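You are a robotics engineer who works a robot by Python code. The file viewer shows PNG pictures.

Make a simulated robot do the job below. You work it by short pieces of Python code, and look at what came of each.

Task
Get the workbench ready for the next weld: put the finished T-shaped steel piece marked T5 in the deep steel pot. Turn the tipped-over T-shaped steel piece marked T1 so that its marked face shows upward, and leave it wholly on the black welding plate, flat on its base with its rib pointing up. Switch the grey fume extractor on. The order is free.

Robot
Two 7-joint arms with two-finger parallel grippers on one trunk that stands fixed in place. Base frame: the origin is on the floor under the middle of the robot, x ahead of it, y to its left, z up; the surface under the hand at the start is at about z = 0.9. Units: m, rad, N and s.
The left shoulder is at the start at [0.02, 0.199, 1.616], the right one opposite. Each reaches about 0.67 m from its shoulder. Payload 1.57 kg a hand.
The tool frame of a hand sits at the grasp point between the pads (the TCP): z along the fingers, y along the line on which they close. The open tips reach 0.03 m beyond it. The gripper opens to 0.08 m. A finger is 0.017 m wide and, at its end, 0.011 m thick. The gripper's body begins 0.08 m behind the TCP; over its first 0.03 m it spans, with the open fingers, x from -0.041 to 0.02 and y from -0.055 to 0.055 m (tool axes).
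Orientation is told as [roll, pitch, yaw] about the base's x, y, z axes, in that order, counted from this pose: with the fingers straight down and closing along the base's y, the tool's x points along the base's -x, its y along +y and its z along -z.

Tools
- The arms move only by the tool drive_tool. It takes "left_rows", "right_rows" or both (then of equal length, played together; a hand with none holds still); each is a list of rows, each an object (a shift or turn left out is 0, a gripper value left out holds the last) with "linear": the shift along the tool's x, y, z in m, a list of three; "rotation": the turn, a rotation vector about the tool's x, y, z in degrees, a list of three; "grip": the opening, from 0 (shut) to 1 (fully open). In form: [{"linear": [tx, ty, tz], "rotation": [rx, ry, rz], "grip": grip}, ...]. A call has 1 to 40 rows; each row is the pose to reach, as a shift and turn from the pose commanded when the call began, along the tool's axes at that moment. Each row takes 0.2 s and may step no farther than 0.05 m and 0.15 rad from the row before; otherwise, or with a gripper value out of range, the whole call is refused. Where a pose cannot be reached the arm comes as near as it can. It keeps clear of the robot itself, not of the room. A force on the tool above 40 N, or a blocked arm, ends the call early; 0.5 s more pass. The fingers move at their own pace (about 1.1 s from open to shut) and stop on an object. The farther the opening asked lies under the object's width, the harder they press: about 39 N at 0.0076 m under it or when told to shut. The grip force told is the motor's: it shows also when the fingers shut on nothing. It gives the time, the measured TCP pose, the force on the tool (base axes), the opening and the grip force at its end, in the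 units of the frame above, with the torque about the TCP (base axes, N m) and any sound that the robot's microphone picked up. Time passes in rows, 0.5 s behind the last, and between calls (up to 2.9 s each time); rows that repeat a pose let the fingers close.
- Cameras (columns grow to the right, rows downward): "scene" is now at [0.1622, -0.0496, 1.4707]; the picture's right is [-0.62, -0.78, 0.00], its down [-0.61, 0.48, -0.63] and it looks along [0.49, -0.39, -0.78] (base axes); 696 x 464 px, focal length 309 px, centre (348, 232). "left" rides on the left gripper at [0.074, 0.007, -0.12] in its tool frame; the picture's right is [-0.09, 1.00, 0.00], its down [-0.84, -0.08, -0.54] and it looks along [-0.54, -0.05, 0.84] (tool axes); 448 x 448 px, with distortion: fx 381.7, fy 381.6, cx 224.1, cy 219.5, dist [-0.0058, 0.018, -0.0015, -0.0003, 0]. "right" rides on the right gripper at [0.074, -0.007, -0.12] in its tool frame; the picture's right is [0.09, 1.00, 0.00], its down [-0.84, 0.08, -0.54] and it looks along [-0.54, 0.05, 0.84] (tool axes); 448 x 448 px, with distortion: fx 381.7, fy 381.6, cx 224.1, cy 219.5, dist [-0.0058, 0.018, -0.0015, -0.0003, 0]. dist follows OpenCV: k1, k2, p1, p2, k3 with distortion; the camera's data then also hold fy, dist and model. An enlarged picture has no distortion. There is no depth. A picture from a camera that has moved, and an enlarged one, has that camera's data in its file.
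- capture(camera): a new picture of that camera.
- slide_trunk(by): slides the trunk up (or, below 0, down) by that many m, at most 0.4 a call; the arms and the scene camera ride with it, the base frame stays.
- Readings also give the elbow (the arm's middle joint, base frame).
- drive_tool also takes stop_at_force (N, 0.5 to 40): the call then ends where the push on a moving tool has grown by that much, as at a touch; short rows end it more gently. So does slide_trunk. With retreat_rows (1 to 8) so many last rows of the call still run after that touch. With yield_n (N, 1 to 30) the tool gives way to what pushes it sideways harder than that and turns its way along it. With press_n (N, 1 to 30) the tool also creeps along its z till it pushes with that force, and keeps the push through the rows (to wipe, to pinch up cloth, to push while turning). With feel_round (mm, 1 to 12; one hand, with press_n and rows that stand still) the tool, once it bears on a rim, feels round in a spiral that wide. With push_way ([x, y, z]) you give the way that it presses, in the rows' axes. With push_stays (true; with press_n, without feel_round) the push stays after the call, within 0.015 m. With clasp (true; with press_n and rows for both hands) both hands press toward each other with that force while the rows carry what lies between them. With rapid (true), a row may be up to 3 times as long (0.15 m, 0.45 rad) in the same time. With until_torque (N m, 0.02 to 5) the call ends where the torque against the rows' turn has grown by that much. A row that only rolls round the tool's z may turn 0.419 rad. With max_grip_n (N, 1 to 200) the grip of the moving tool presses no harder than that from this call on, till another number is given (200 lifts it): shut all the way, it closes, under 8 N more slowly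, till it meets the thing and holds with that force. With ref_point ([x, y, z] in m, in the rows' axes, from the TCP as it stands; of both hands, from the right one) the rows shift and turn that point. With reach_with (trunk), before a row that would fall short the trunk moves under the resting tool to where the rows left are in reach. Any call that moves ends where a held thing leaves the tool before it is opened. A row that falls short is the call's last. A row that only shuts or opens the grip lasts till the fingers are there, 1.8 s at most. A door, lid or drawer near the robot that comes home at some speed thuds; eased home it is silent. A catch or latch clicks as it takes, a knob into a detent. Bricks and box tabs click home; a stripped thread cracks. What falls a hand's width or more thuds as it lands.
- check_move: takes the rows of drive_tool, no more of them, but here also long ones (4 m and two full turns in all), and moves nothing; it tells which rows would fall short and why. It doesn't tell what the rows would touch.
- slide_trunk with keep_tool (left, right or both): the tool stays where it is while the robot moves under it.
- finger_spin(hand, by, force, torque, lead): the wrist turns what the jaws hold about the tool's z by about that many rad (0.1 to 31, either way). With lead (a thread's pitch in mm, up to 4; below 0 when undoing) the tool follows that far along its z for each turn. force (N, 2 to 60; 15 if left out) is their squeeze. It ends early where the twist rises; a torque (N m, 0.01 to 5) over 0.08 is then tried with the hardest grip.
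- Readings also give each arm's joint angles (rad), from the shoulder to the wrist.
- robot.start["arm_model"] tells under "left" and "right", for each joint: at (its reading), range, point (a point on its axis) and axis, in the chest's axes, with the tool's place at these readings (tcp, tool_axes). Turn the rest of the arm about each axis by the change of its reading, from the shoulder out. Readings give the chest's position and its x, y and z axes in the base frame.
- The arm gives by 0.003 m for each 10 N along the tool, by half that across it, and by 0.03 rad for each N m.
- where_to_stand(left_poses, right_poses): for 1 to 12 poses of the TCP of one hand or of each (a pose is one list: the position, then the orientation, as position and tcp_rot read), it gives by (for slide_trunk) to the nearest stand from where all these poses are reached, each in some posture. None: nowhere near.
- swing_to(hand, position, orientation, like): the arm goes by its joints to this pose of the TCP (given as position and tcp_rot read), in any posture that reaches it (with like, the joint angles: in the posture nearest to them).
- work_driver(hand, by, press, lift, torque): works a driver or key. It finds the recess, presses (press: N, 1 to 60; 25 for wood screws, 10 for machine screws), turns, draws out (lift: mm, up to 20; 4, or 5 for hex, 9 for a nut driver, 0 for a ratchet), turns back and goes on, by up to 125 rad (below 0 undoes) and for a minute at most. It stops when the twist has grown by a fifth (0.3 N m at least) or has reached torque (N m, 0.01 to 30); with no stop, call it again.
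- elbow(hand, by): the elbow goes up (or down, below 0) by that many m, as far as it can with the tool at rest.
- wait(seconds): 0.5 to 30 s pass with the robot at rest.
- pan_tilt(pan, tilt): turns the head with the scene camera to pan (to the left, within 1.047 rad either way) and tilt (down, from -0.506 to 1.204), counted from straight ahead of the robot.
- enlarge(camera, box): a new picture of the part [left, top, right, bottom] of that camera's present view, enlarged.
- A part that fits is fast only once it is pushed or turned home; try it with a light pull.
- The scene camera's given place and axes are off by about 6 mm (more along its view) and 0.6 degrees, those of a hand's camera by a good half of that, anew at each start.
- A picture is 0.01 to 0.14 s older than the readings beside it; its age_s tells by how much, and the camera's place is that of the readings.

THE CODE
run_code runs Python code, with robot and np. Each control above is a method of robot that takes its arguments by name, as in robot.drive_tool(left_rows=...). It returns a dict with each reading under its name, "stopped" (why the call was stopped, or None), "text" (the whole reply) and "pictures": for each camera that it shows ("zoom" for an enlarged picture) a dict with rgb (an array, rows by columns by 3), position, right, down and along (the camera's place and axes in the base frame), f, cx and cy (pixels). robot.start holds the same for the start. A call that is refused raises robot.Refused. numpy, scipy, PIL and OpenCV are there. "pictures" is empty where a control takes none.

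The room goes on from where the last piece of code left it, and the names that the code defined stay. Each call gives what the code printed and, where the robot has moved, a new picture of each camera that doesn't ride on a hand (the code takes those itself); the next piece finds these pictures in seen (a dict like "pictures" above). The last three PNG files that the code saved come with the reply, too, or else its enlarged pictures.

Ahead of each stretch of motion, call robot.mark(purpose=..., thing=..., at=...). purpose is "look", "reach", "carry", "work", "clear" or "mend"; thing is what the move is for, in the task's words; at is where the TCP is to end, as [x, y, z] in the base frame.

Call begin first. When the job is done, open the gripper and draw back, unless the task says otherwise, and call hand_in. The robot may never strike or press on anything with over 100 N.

Request:
begin()

```text
The code runs in /workdir/runs/start0.
time: 0.0
left_position: [0.2388, -0.0387, 1.3239]
left_tcp_rot: [0.001, 0.001, 0.004]
left_contact_force: [-0.2, 0.4, 0.1]
left_moment: [0.04, 0.01, 0.01]
left_gripper_width: 0.0802
left_grip_force: 0.1
left_joint angles: [0.962, 0.017, -1.335, 1.759, 0.988, -1.862, 1.587]
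left_elbow: [0.2207, 0.1768, 1.4844]
right_position: [0.2025, -0.2845, 1.2336]
right_tcp_rot: [0.001, -0.001, 0.001]
right_contact_force: [-0.6, 0.3, 0.2]
right_moment: [-0.03, 0.0, 0.01]
right_gripper_width: 0.08
right_grip_force: 0.1
right_joint angles: [-0.239, 0.979, -0.248, 2.155, 0.81, -1.513, 0.609]
right_elbow: [0.0113, -0.3928, 1.4762]
trunk travel left (down, up): [-0.991, 0.249]
chest position: [0.0003, -0.0004, 1.616]
chest axes: [[1.0, 0.0, 0.0], [0.0, 1.0, 0.0], [0.0, 0.0, 1.0]]
head pan, tilt: [-0.672, 0.892]
at 0 s; pictures: scene
```

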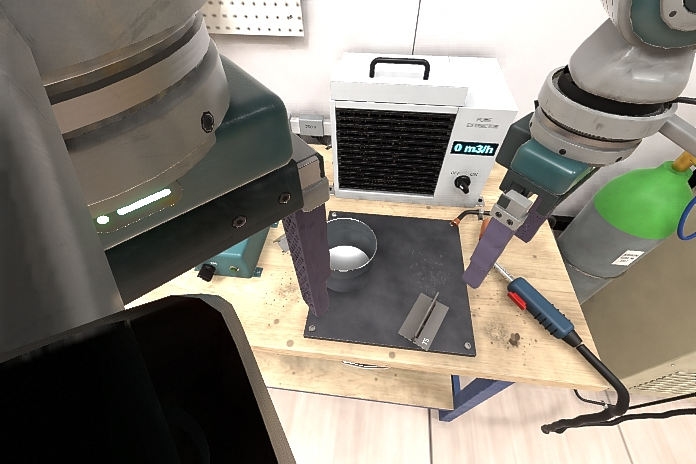

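```python
import json
from PIL import Image
print({k:v for k,v in robot.start.items() if k not in('pictures','text')})
def save(p,name,scale=1):
    im=Image.fromarray(np.asarray(p['rgb']).astype(np.uint8))
    if scale!=1: im=im.resize((int(im.width*scale),int(im.height*scale)),Image.LANCZOS)
    im.save(name)
def meta(p): return {k:v for k,v in p.items() if k!='rgb'}
for c in ['scene','left','right']:
    r=robot.capture(camera=c)
    p=r['pictures'][c]
    print(meta(p))
    save(p,c+'.png',2)
    globals()['p0_'+c]=p
```

```text
{'stopped': None, 'time': 0.0, 'left_position': [0.2388, -0.0387, 1.3239], 'left_tcp_rot': [0.001, 0.001, 0.004], 'left_contact_force': [-0.2, 0.4, 0.1], 'left_moment': [0.04, 0.01, 0.01], 'left_gripper_width': 0.0802, 'left_grip_force': 0.1, 'left_joint angles': [0.962, 0.017, -1.335, 1.759, 0.988, -1.862, 1.587], 'left_elbow': [0.2207, 0.1768, 1.4844], 'right_position': [0.2025, -0.2845, 1.2336], 'right_tcp_rot': [0.001, -0.001, 0.001], 'right_contact_force': [-0.6, 0.3, 0.2], 'right_moment': [-0.03, 0.0, 0.01], 'right_gripper_width': 0.08, 'right_grip_force': 0.1, 'right_joint angles': [-0.239, 0.979, -0.248, 2.155, 0.81, -1.513, 0.609], 'right_elbow': [0.0113, -0.3928, 1.4762], 'trunk travel left (down, up)': [-0.991, 0.249], 'chest position': [0.0003, -0.0004, 1.616], 'chest axes': [[1.0, 0.0, 0.0], [0.0, 1.0, 0.0], [0.0, 0.0, 1.0]], 'head pan, tilt': [-0.672, 0.892], 'arm_model': {'left': {'at': [0.96098, 0.0171, -1.33483, 1.75999, 0.98786, -1.86174, 1.58633], 'range': [[-1.15192, 2.96706], [-0.40143, 2.56563], [-2.56563, 2.56563], [0.03491, 2.51327], [-2.86234, 2.86234], [-2.00713, 2.00713], [-3.00197, 3.00197]], 'point': [[0.02, 0.1378, 0.0], [0.02, 0.1989, 0.0], [0.0788, 0.2002, -0.0411], [0.2199, 0.1776, -0.1322], [0.2411, 0.1055,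 -0.1258], [0.2397, -0.0383, -0.0828], [0.2397, -0.0383, -0.1378]], 'axis': [[0.0, -1.0, 0.0], [0.5727, 0.0, 0.8198], [-0.8196, -0.0171, 0.5726], [-0.5536, -0.2338, -0.7993], [0.0092, 0.958, -0.2866], [-1.0, 0.0099, 0.001], [0.001, -0.0004, 1.0]], 'slides': [False, False, False, False, False, False, False], 'tcp': [0.2395, -0.0382, -0.2928], 'tool_axes': [[-1.0, -0.0057, 0.001], [-0.0057, 1.0, 0.0004], [-0.001, 0.0004, -1.0]]}, 'right': {'at': [-0.23876, 0.97965, -0.24853, 2.15583, 0.81036, -1.5139, 0.60947], 'range': [[-1.15192, 2.96706], [-0.40143, 2.56563], [-2.56563, 2.56563], [0.03491, 2.51327], [-2.86234, 2.86234], [-2.00713, 2.00713], [-3.00197, 3.00197]], 'point': [[0.02, -0.1378, 0.0], [0.02, -0.1989, 0.0], [0.0105, -0.2585, -0.0389], [0.0119, -0.3939, -0.1407], [0.0797, -0.3696, -0.1628], [0.2025, -0.2836, -0.1714], [0.2025, -0.2837, -0.2264]], 'axis': [[0.0, -1.0, 0.0], [-0.9717, 0.0, 0.2364], [-0.1318, -0.8303, -0.5416], [0.4292, -0.5403, 0.7238], [0.8177, 0.5728, -0.0574], [0.5738, -0.819, 0.0007], [-0.0001, -0.0009, -1.0]], 'slides': [False, False, False, False, False, False, False], 'tcp': [0.2025, -0.2838, -0.3814], 'tool_axes': [[-1.0, -0.0017, 0.0001], [-0.0017, 1.0, -0.0009], [-0.0001, -0.0009, -1.0]]}}}
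{'position': array([ 0.1622, -0.0496,  1.4707]), 'right': array([-0.6222, -0.7829,  0.    ]), 'down': array([-0.6094,  0.4843, -0.6277]), 'along': array([ 0.4914, -0.3906, -0.7784]), 'f': 308.7, 'cx': 348.0, 'cy': 232.0, 'age_s': 0.034}
{'position': array([ 0.1648, -0.0342,  1.4429]), 'right': array([8.730e-02, 9.962e-01, 9.000e-04]), 'down': array([ 0.8387, -0.074 ,  0.5397]), 'along': array([ 0.5377, -0.0463, -0.8419]), 'f': 381.7, 'cx': 224.1, 'cy': 219.5, 'fy': 381.6, 'dist': array([-0.0058,  0.018 , -0.0015, -0.0003,  0.    ]), 'model': 'radial', 'age_s': 0.026}
{'position': array([ 0.1287, -0.2914,  1.354 ]), 'right': array([-9.480e-02,  9.955e-01,  2.000e-04]), 'down': array([0.8364, 0.0795, 0.5424]), 'along': array([ 0.5399,  0.0516, -0.8402]), 'f': 381.7, 'cx': 224.1, 'cy': 219.5, 'fy': 381.6, 'dist': array([-0.0058,  0.018 , -0.0015, -0.0003,  0.    ]), 'model': 'radial', 'age_s': 0.039}
at 0 s; pictures: scene.png, left.png, right.png
```

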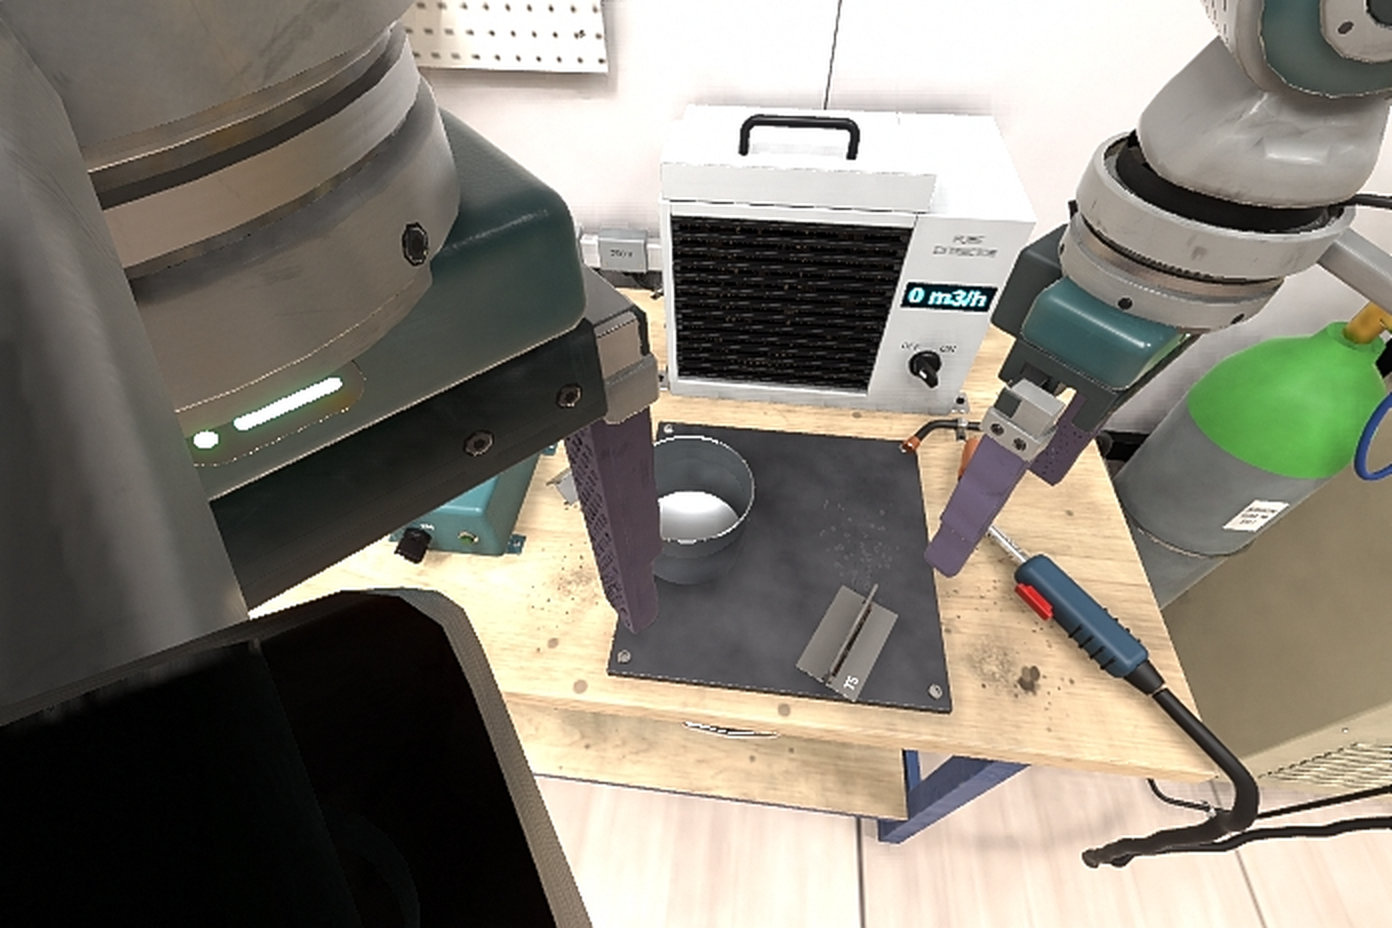

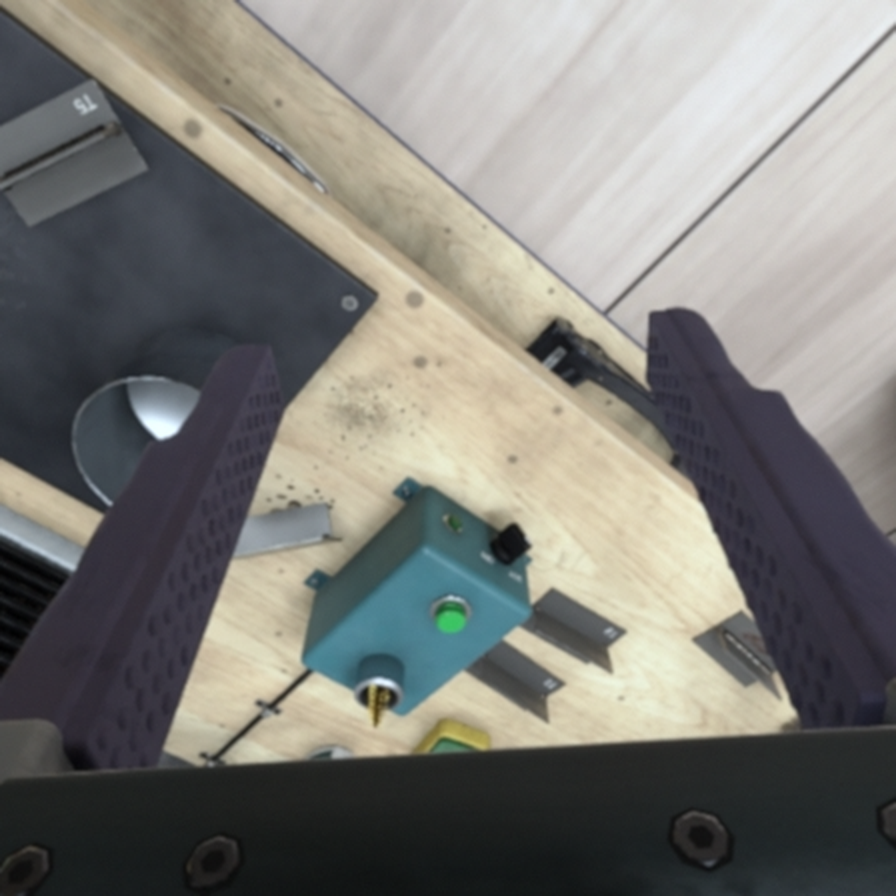

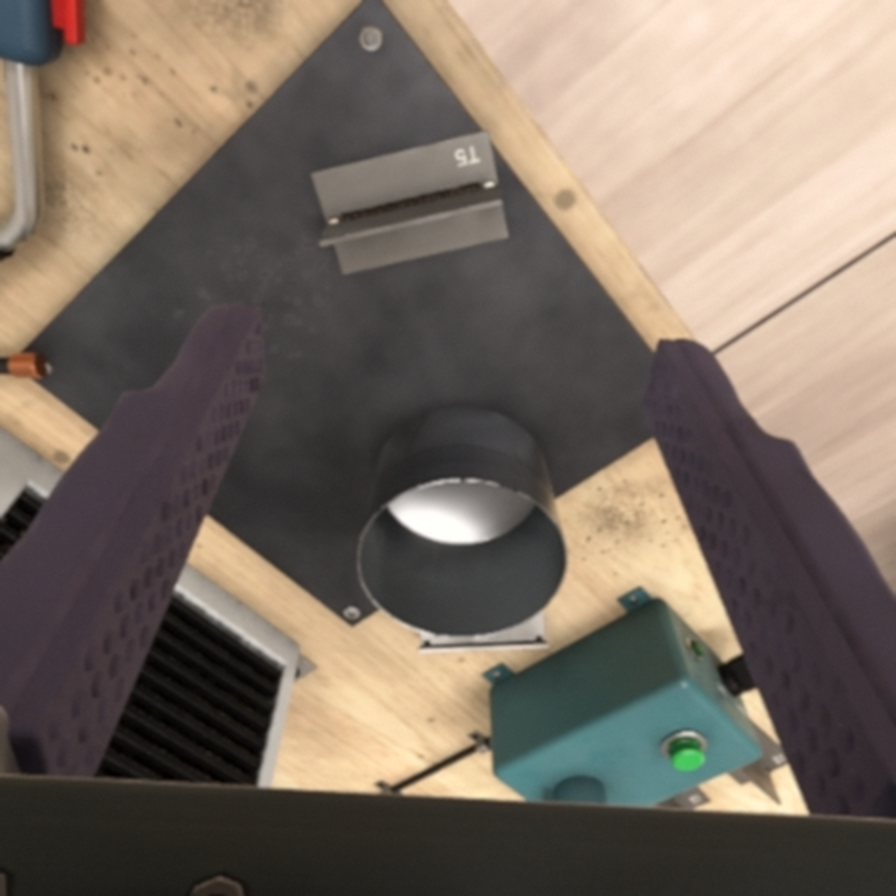

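```python
def zoom(cam,box,name):
    r=robot.enlarge(camera=cam,box=box)
    p=r['pictures']['zoom']; 
    save(p,name)
    return p
z1=zoom('left',[90,220,190,320],'z1.png'); print(meta(z1), z1['rgb'].shape)
z2=zoom('right',[190,270,290,370],'z2.png'); print(meta(z2))
z3=zoom('left',[230,270,400,380],'z3.png'); print(meta(z3))
```

```text
{'position': array([ 0.1648, -0.0342,  1.4429]), 'right': array([8.730e-02, 9.962e-01, 9.000e-04]), 'down': array([ 0.8387, -0.074 ,  0.5397]), 'along': array([ 0.5377, -0.0463, -0.8419]), 'f': 1706.4, 'cx': 600.1, 'cy': -2.3, 'age_s': 0.026} (448, 448, 3)
{'position': array([ 0.1287, -0.2914,  1.354 ]), 'right': array([-9.480e-02,  9.955e-01,  2.000e-04]), 'down': array([0.8364, 0.0795, 0.5424]), 'along': array([ 0.5399,  0.0516, -0.8402]), 'f': 1703.6, 'cx': 152.8, 'cy': -225.5, 'age_s': 0.039}
{'position': array([ 0.1648, -0.0342,  1.4429]), 'right': array([8.730e-02, 9.962e-01, 9.000e-04]), 'down': array([ 0.8387, -0.074 ,  0.5397]), 'along': array([ 0.5377, -0.0463, -0.8419]), 'f': 1004.6, 'cx': -15.8, 'cy': -54.4, 'age_s': 0.026}
at 0 s; pictures: z1.png, z2.png, z3.png
```

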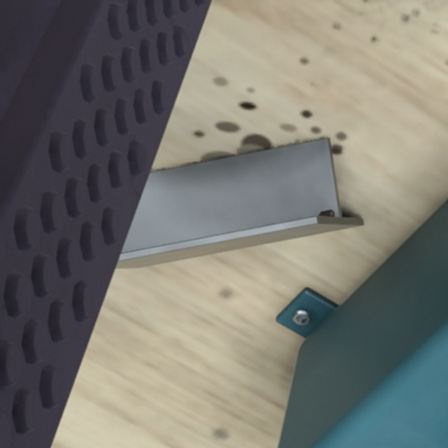

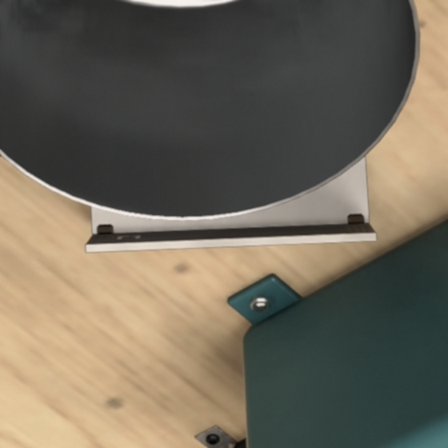

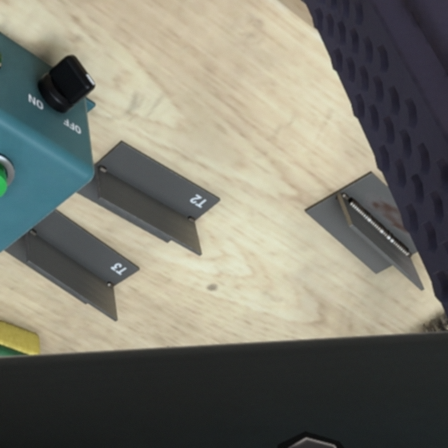

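```python
import cv2
def ray(p,u,v):
    if 'dist' in p:
        K=np.array([[p['f'],0,p['cx']],[0,p.get('fy',p['f']),p['cy']],[0,0,1]])
        x,y=cv2.undistortPoints(np.array([[[u,v]]],float),K,np.array(p['dist']))[0,0]
    else:
        x=(u-p['cx'])/p['f'];y=(v-p['cy'])/p['f']
    d=np.array(p['along'])+x*np.array(p['right'])+y*np.array(p['down'])
    return np.array(p['position']),d/np.linalg.norm(d)
def onz(p,u,v,z):
    o,d=ray(p,u,v); return o+d*(z-o[2])/d[2]
def tri(*obs):
    A=np.zeros((3,3));b=np.zeros(3);rs=[]
    for p,u,v in obs:
        o,d=ray(p,u,v);M=np.eye(3)-np.outer(d,d);A+=M;b+=M@o;rs.append((o,M))
    x=np.linalg.solve(A,b)
    return x,[round(float(np.linalg.norm(M@(x-o))),4) for o,M in rs]
def proj(p,X):
    X=np.atleast_2d(X)-np.array(p['position'])
    c=np.stack([X@p['right'],X@p['down'],X@p['along']],1)
    if 'dist' in p:
        K=np.array([[p['f'],0,p['cx']],[0,p.get('fy',p['f']),p['cy']],[0,0,1]])
        return cv2.projectPoints(c,np.zeros(3),np.zeros(3),K,np.array(p['dist']))[0][:,0]
    return np.stack([p['cx']+p['f']*c[:,0]/c[:,2],p['cy']+p['f']*c[:,1]/c[:,2]],1)
np.set_printoptions(precision=4,suppress=True)
def zoom(cam,box,name,scale=2):
    r=robot.enlarge(camera=cam,box=box)
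    p=r['pictures']['zoom']; 
    save(p,name,scale)
    return p
zs5=zoom('scene',[380,285,485,355],'z1.png'); print(meta(zs5), zs5['rgb'].shape)
zr5=zoom('right',[150,45,265,160],'z2.png'); print(meta(zr5))
zl5=zoom('left',[0,30,90,120],'z3.png'); print(meta(zl5))
```

```text
{'position': array([ 0.1622, -0.0496,  1.4707]), 'right': array([-0.6222, -0.7829,  0.    ]), 'down': array([-0.6094,  0.4843, -0.6277]), 'along': array([ 0.4914, -0.3906, -0.7784]), 'f': 2046.4, 'cx': -212.1, 'cy': -351.3, 'age_s': 0.034} (464, 696, 3)
{'position': array([ 0.1287, -0.2914,  1.354 ]), 'right': array([-0.0948,  0.9955,  0.0002]), 'down': array([0.8364, 0.0795, 0.5424]), 'along': array([ 0.5399,  0.0516, -0.8402]), 'f': 1488.2, 'cx': 288.6, 'cy': 679.5, 'age_s': 0.039}
{'position': array([ 0.1648, -0.0342,  1.4429]), 'right': array([0.0873, 0.9962, 0.0009]), 'down': array([ 0.8387, -0.074 ,  0.5397]), 'along': array([ 0.5377, -0.0463, -0.8419]), 'f': 1904.0, 'cx': 1115.3, 'cy': 942.5, 'age_s': 0.026}
at 0 s; pictures: z1.png, z2.png, z3.png
```

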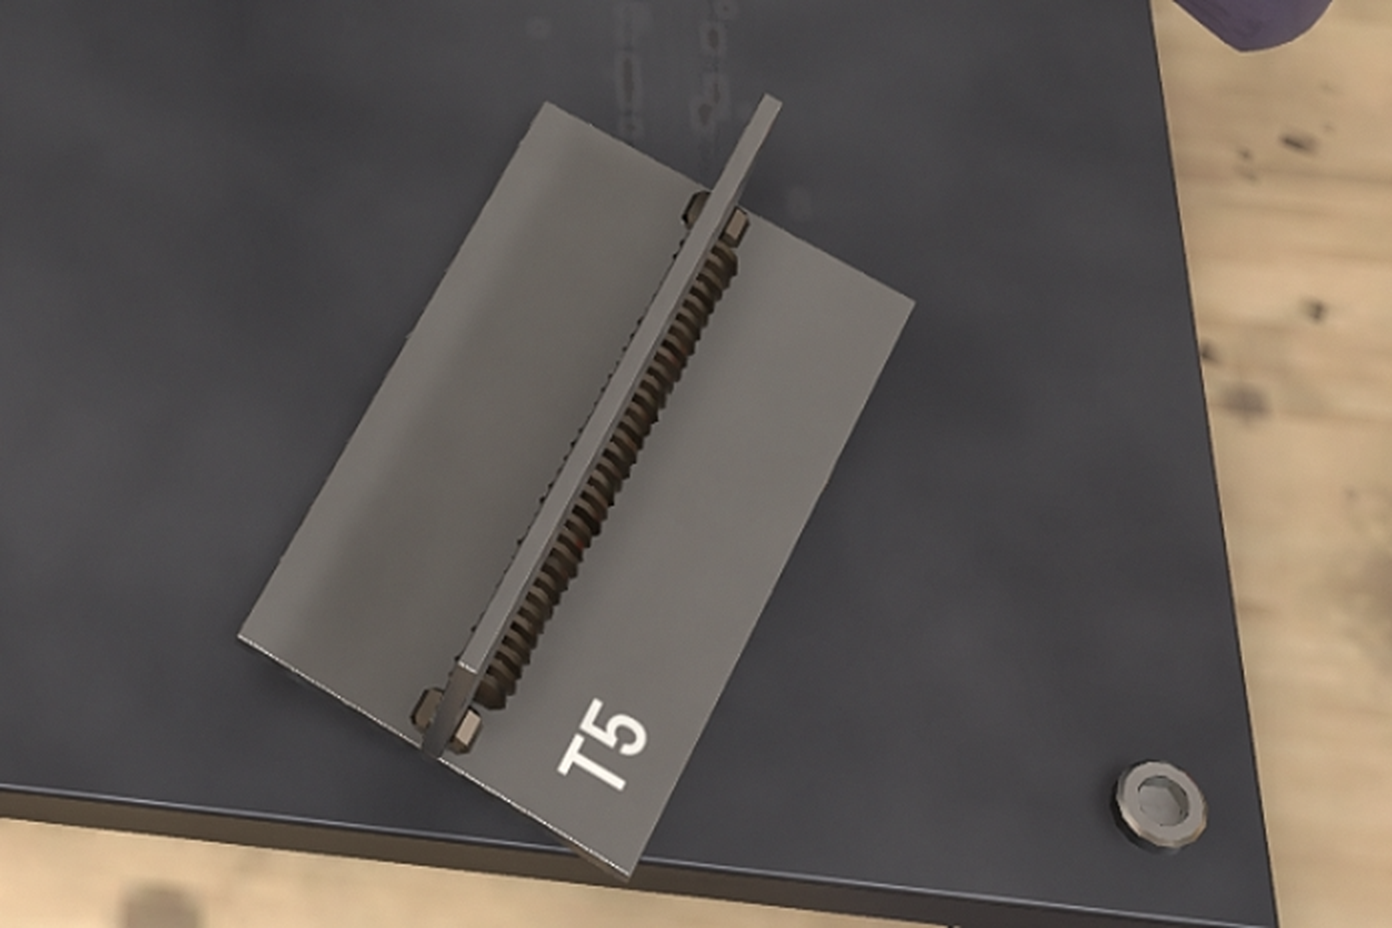

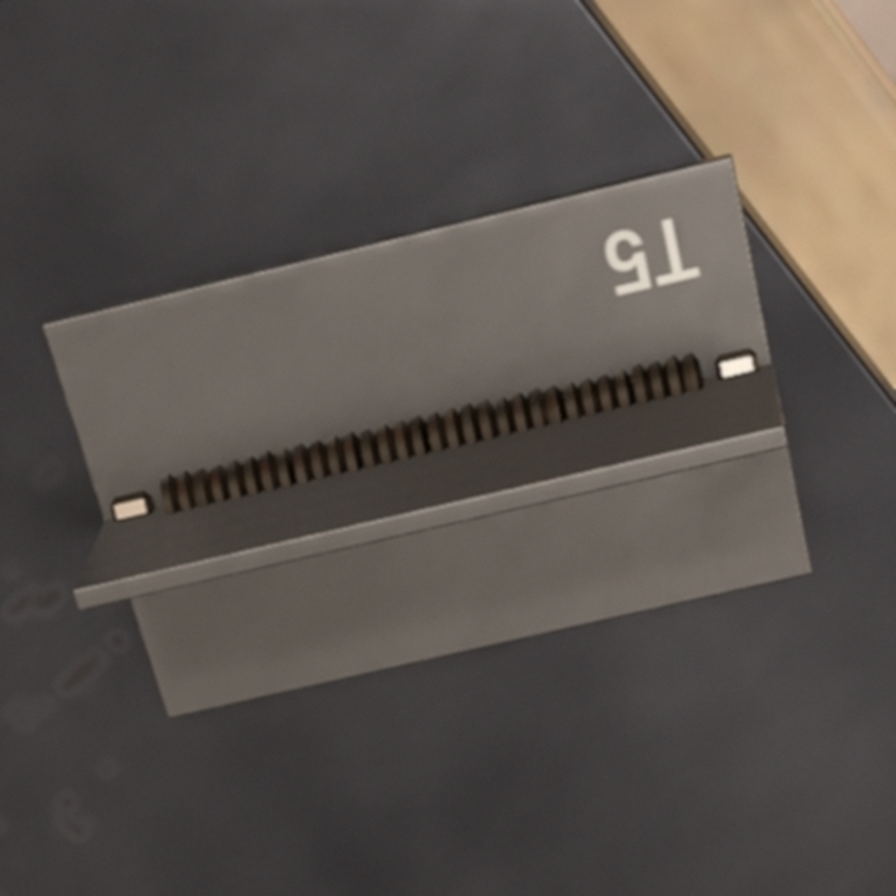

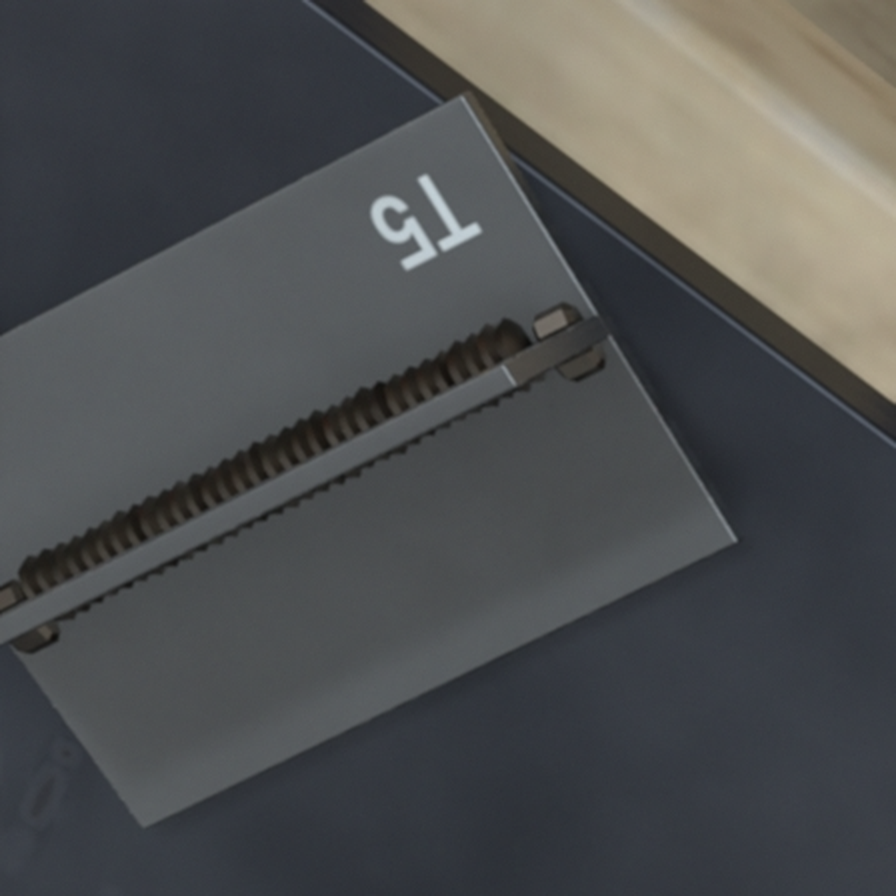

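```python
def h(u,v): return (u-0.5)/2,(v-0.5)/2
def T(name,*o):
    x,e=tri(*[(p,*h(u,v)) for p,u,v in o]); print(name,x,e); return x
A=T('label corner',(zs5,630,875),(zr5,731,156),(zl5,465,96))
B=T('near other',(zs5,238,635),(zr5,811,571),(zl5,737,541))
C=T('far other',(zs5,547,101),(zr5,170,716),(zl5,144,827))
D=T('far label side',(zs5,915,302),(zr5,43,325))
E=T('rib near',(zs5,466,664),(zr5,784,436),(zl5,509,376))
F=T('rib far',(zs5,773,98),(zr5,77,599))
print(np.linalg.norm(A-B),np.linalg.norm(B-C),np.linalg.norm(C-D),np.linalg.norm(A-D),np.linalg.norm(E-F))
T('label corner',(zr5,731,156),(zl5,465,96));T('near other',(zr5,811,571),(zl5,737,541));T('far other',(zr5,170,716),(zl5,144,827));T('rib near',(zr5,784,436),(zl5,509,376))
zsp=zoom('scene',[265,205,400,295],'z1.png')
zrp=zoom('right',[160,190,300,330],'z2.png')
zsk=zoom('scene',[425,155,500,205],'z3.png')
```

```text
label corner [ 0.2124 -0.2633  0.9211] [0.0047, 0.0033, 0.0037]
near other [ 0.2676 -0.2447  0.9233] [0.0046, 0.0028, 0.0038]
far other [ 0.2985 -0.3382  0.9214] [0.004, 0.0017, 0.0035]
far label side [ 0.2409 -0.3561  0.9279] [0.0019, 0.0019]
rib near [ 0.2404 -0.2541  0.9535] [0.0044, 0.003, 0.0033]
rib far [ 0.2687 -0.347   0.9587] [0.0018, 0.0018]
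0.058367999649971664 0.09856182049643052 0.0606663253015937 0.09728196818672567 0.09719518673015153
label corner [ 0.2126 -0.2624  0.9137] [0.0021, 0.0021]
near other [ 0.2689 -0.2434  0.9159] [0.0017, 0.0017]
far other [ 0.3007 -0.3385  0.9139] [0.001, 0.001]
rib near [ 0.2409 -0.253   0.9473] [0.0017, 0.0017]
at 0 s; pictures: z1.png, z2.png, z3.png
```

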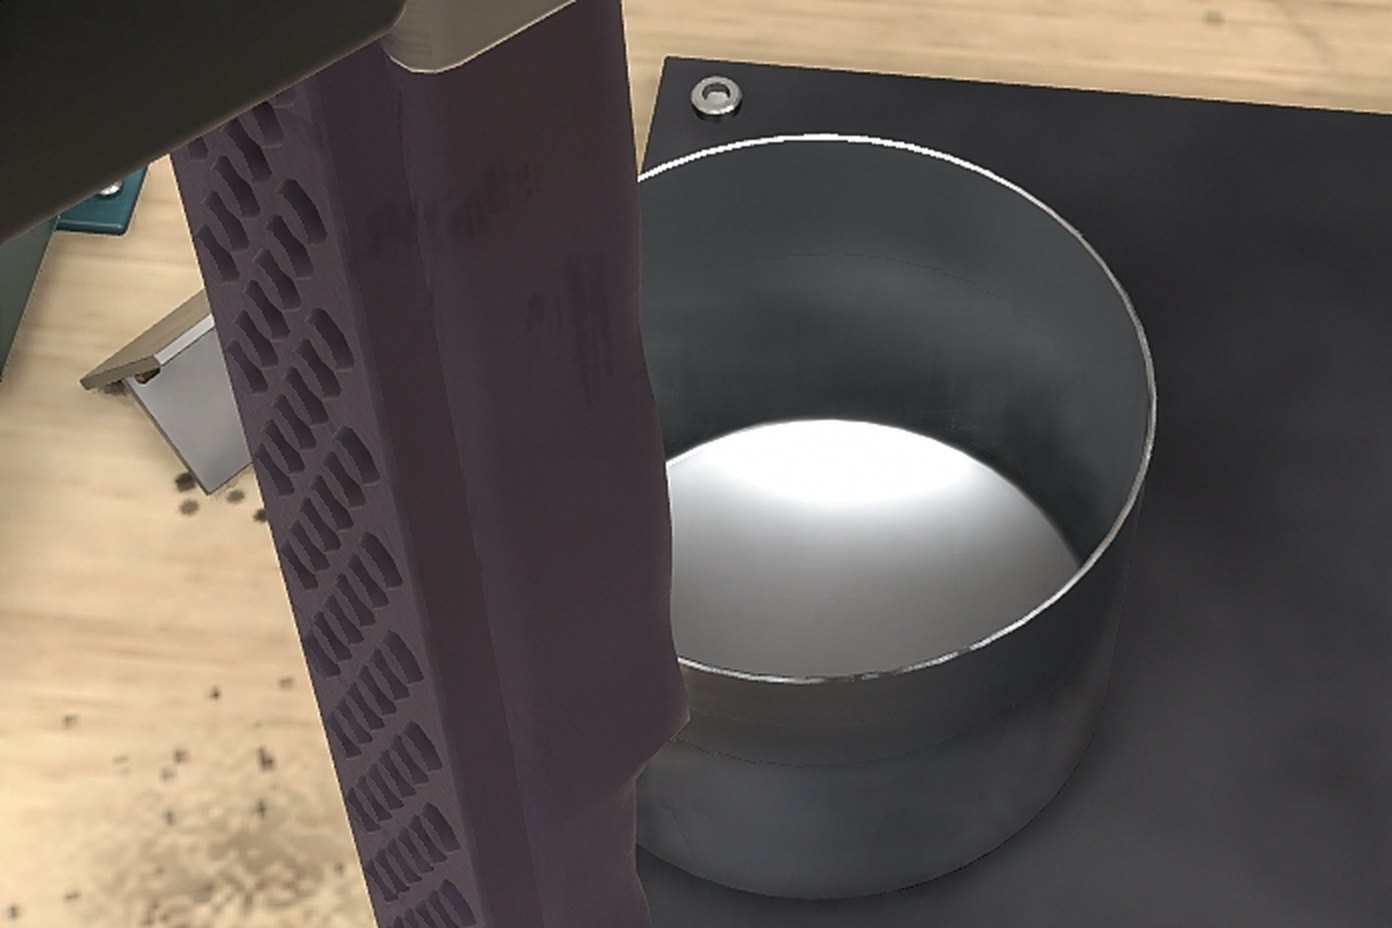

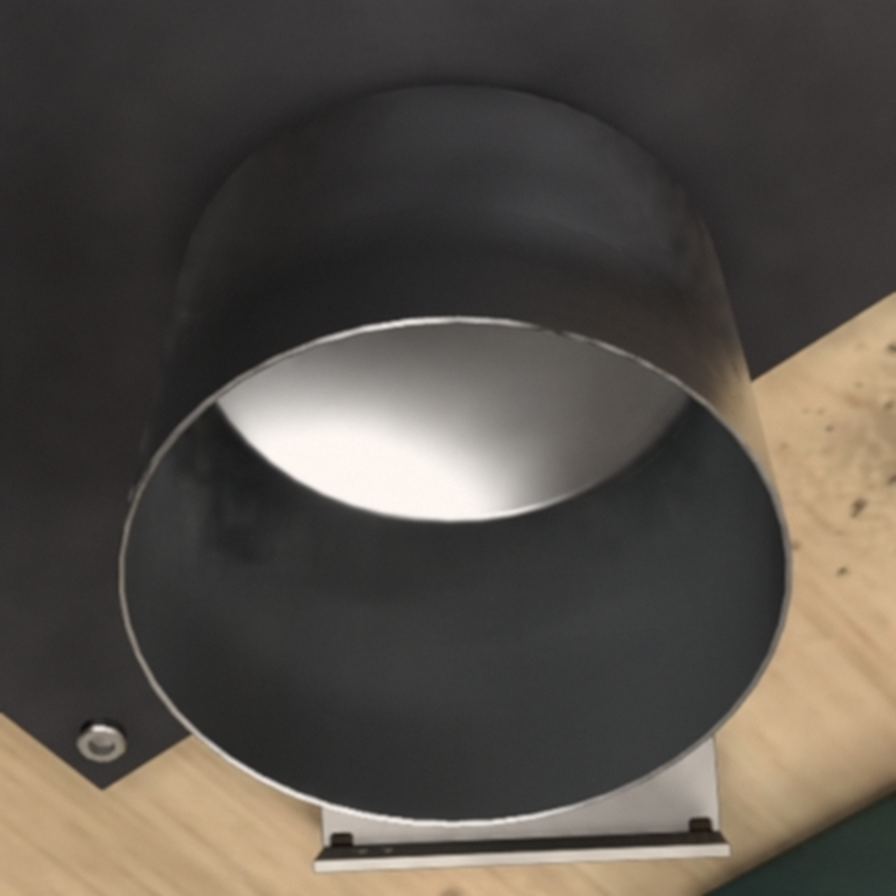

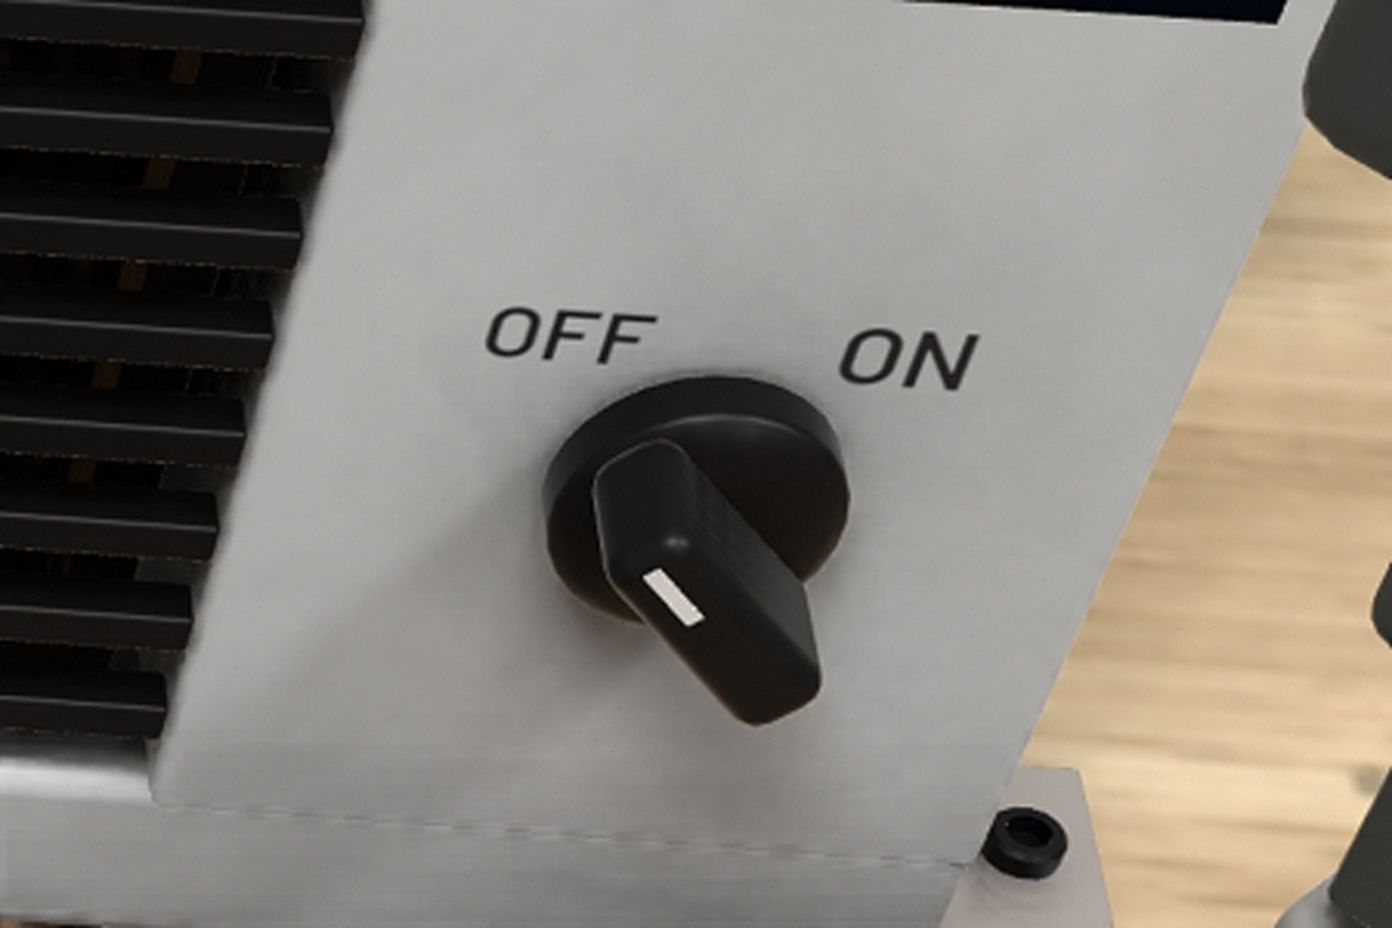

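```python
def zat(cam,u,v,half=20):
    return robot.enlarge(camera=cam,box=[int(u-half),int(v-half),int(u+half),int(v+half)])['pictures']['zoom']
from PIL import ImageDraw
def sheet(ps,name,cols=3):
    W=max(p['rgb'].shape[1] for p in ps);H=max(p['rgb'].shape[0] for p in ps)
    W=H=500
    rows=(len(ps)+cols-1)//cols
    im=Image.new('RGB',(W*cols,H*rows))
    for i,p in enumerate(ps): im.paste(Image.fromarray(p['rgb'].astype(np.uint8)),((i%cols)*W,(i//cols)*H))
    im.save(name); print([p['rgb'].shape for p in ps])
S=[zat('scene',*uv) for uv in [(467,345),(312,328),(334,215),(453,222),(258,272),(392,355)]]
sheet(S,'z1.png')
R_=[zat('right',*uv,25) for uv in [(186,25),(176,306),(317,300),(283,100),(25,184),(249,337)]]
sheet(R_,'z2.png')
L_=[zat('left',*uv,25) for uv in [(175,151),(96,64),(204,245),(158,290)]]
sheet(L_,'z3.png')
```

```text
[(464, 696, 3), (464, 696, 3), (464, 696, 3), (464, 696, 3), (464, 696, 3), (464, 696, 3)]
[(448, 448, 3), (448, 448, 3), (448, 448, 3), (448, 448, 3), (448, 448, 3), (448, 448, 3)]
[(448, 448, 3), (448, 448, 3), (448, 448, 3), (448, 448, 3)]
at 0 s; pictures: z1.png, z2.png, z3.png
```

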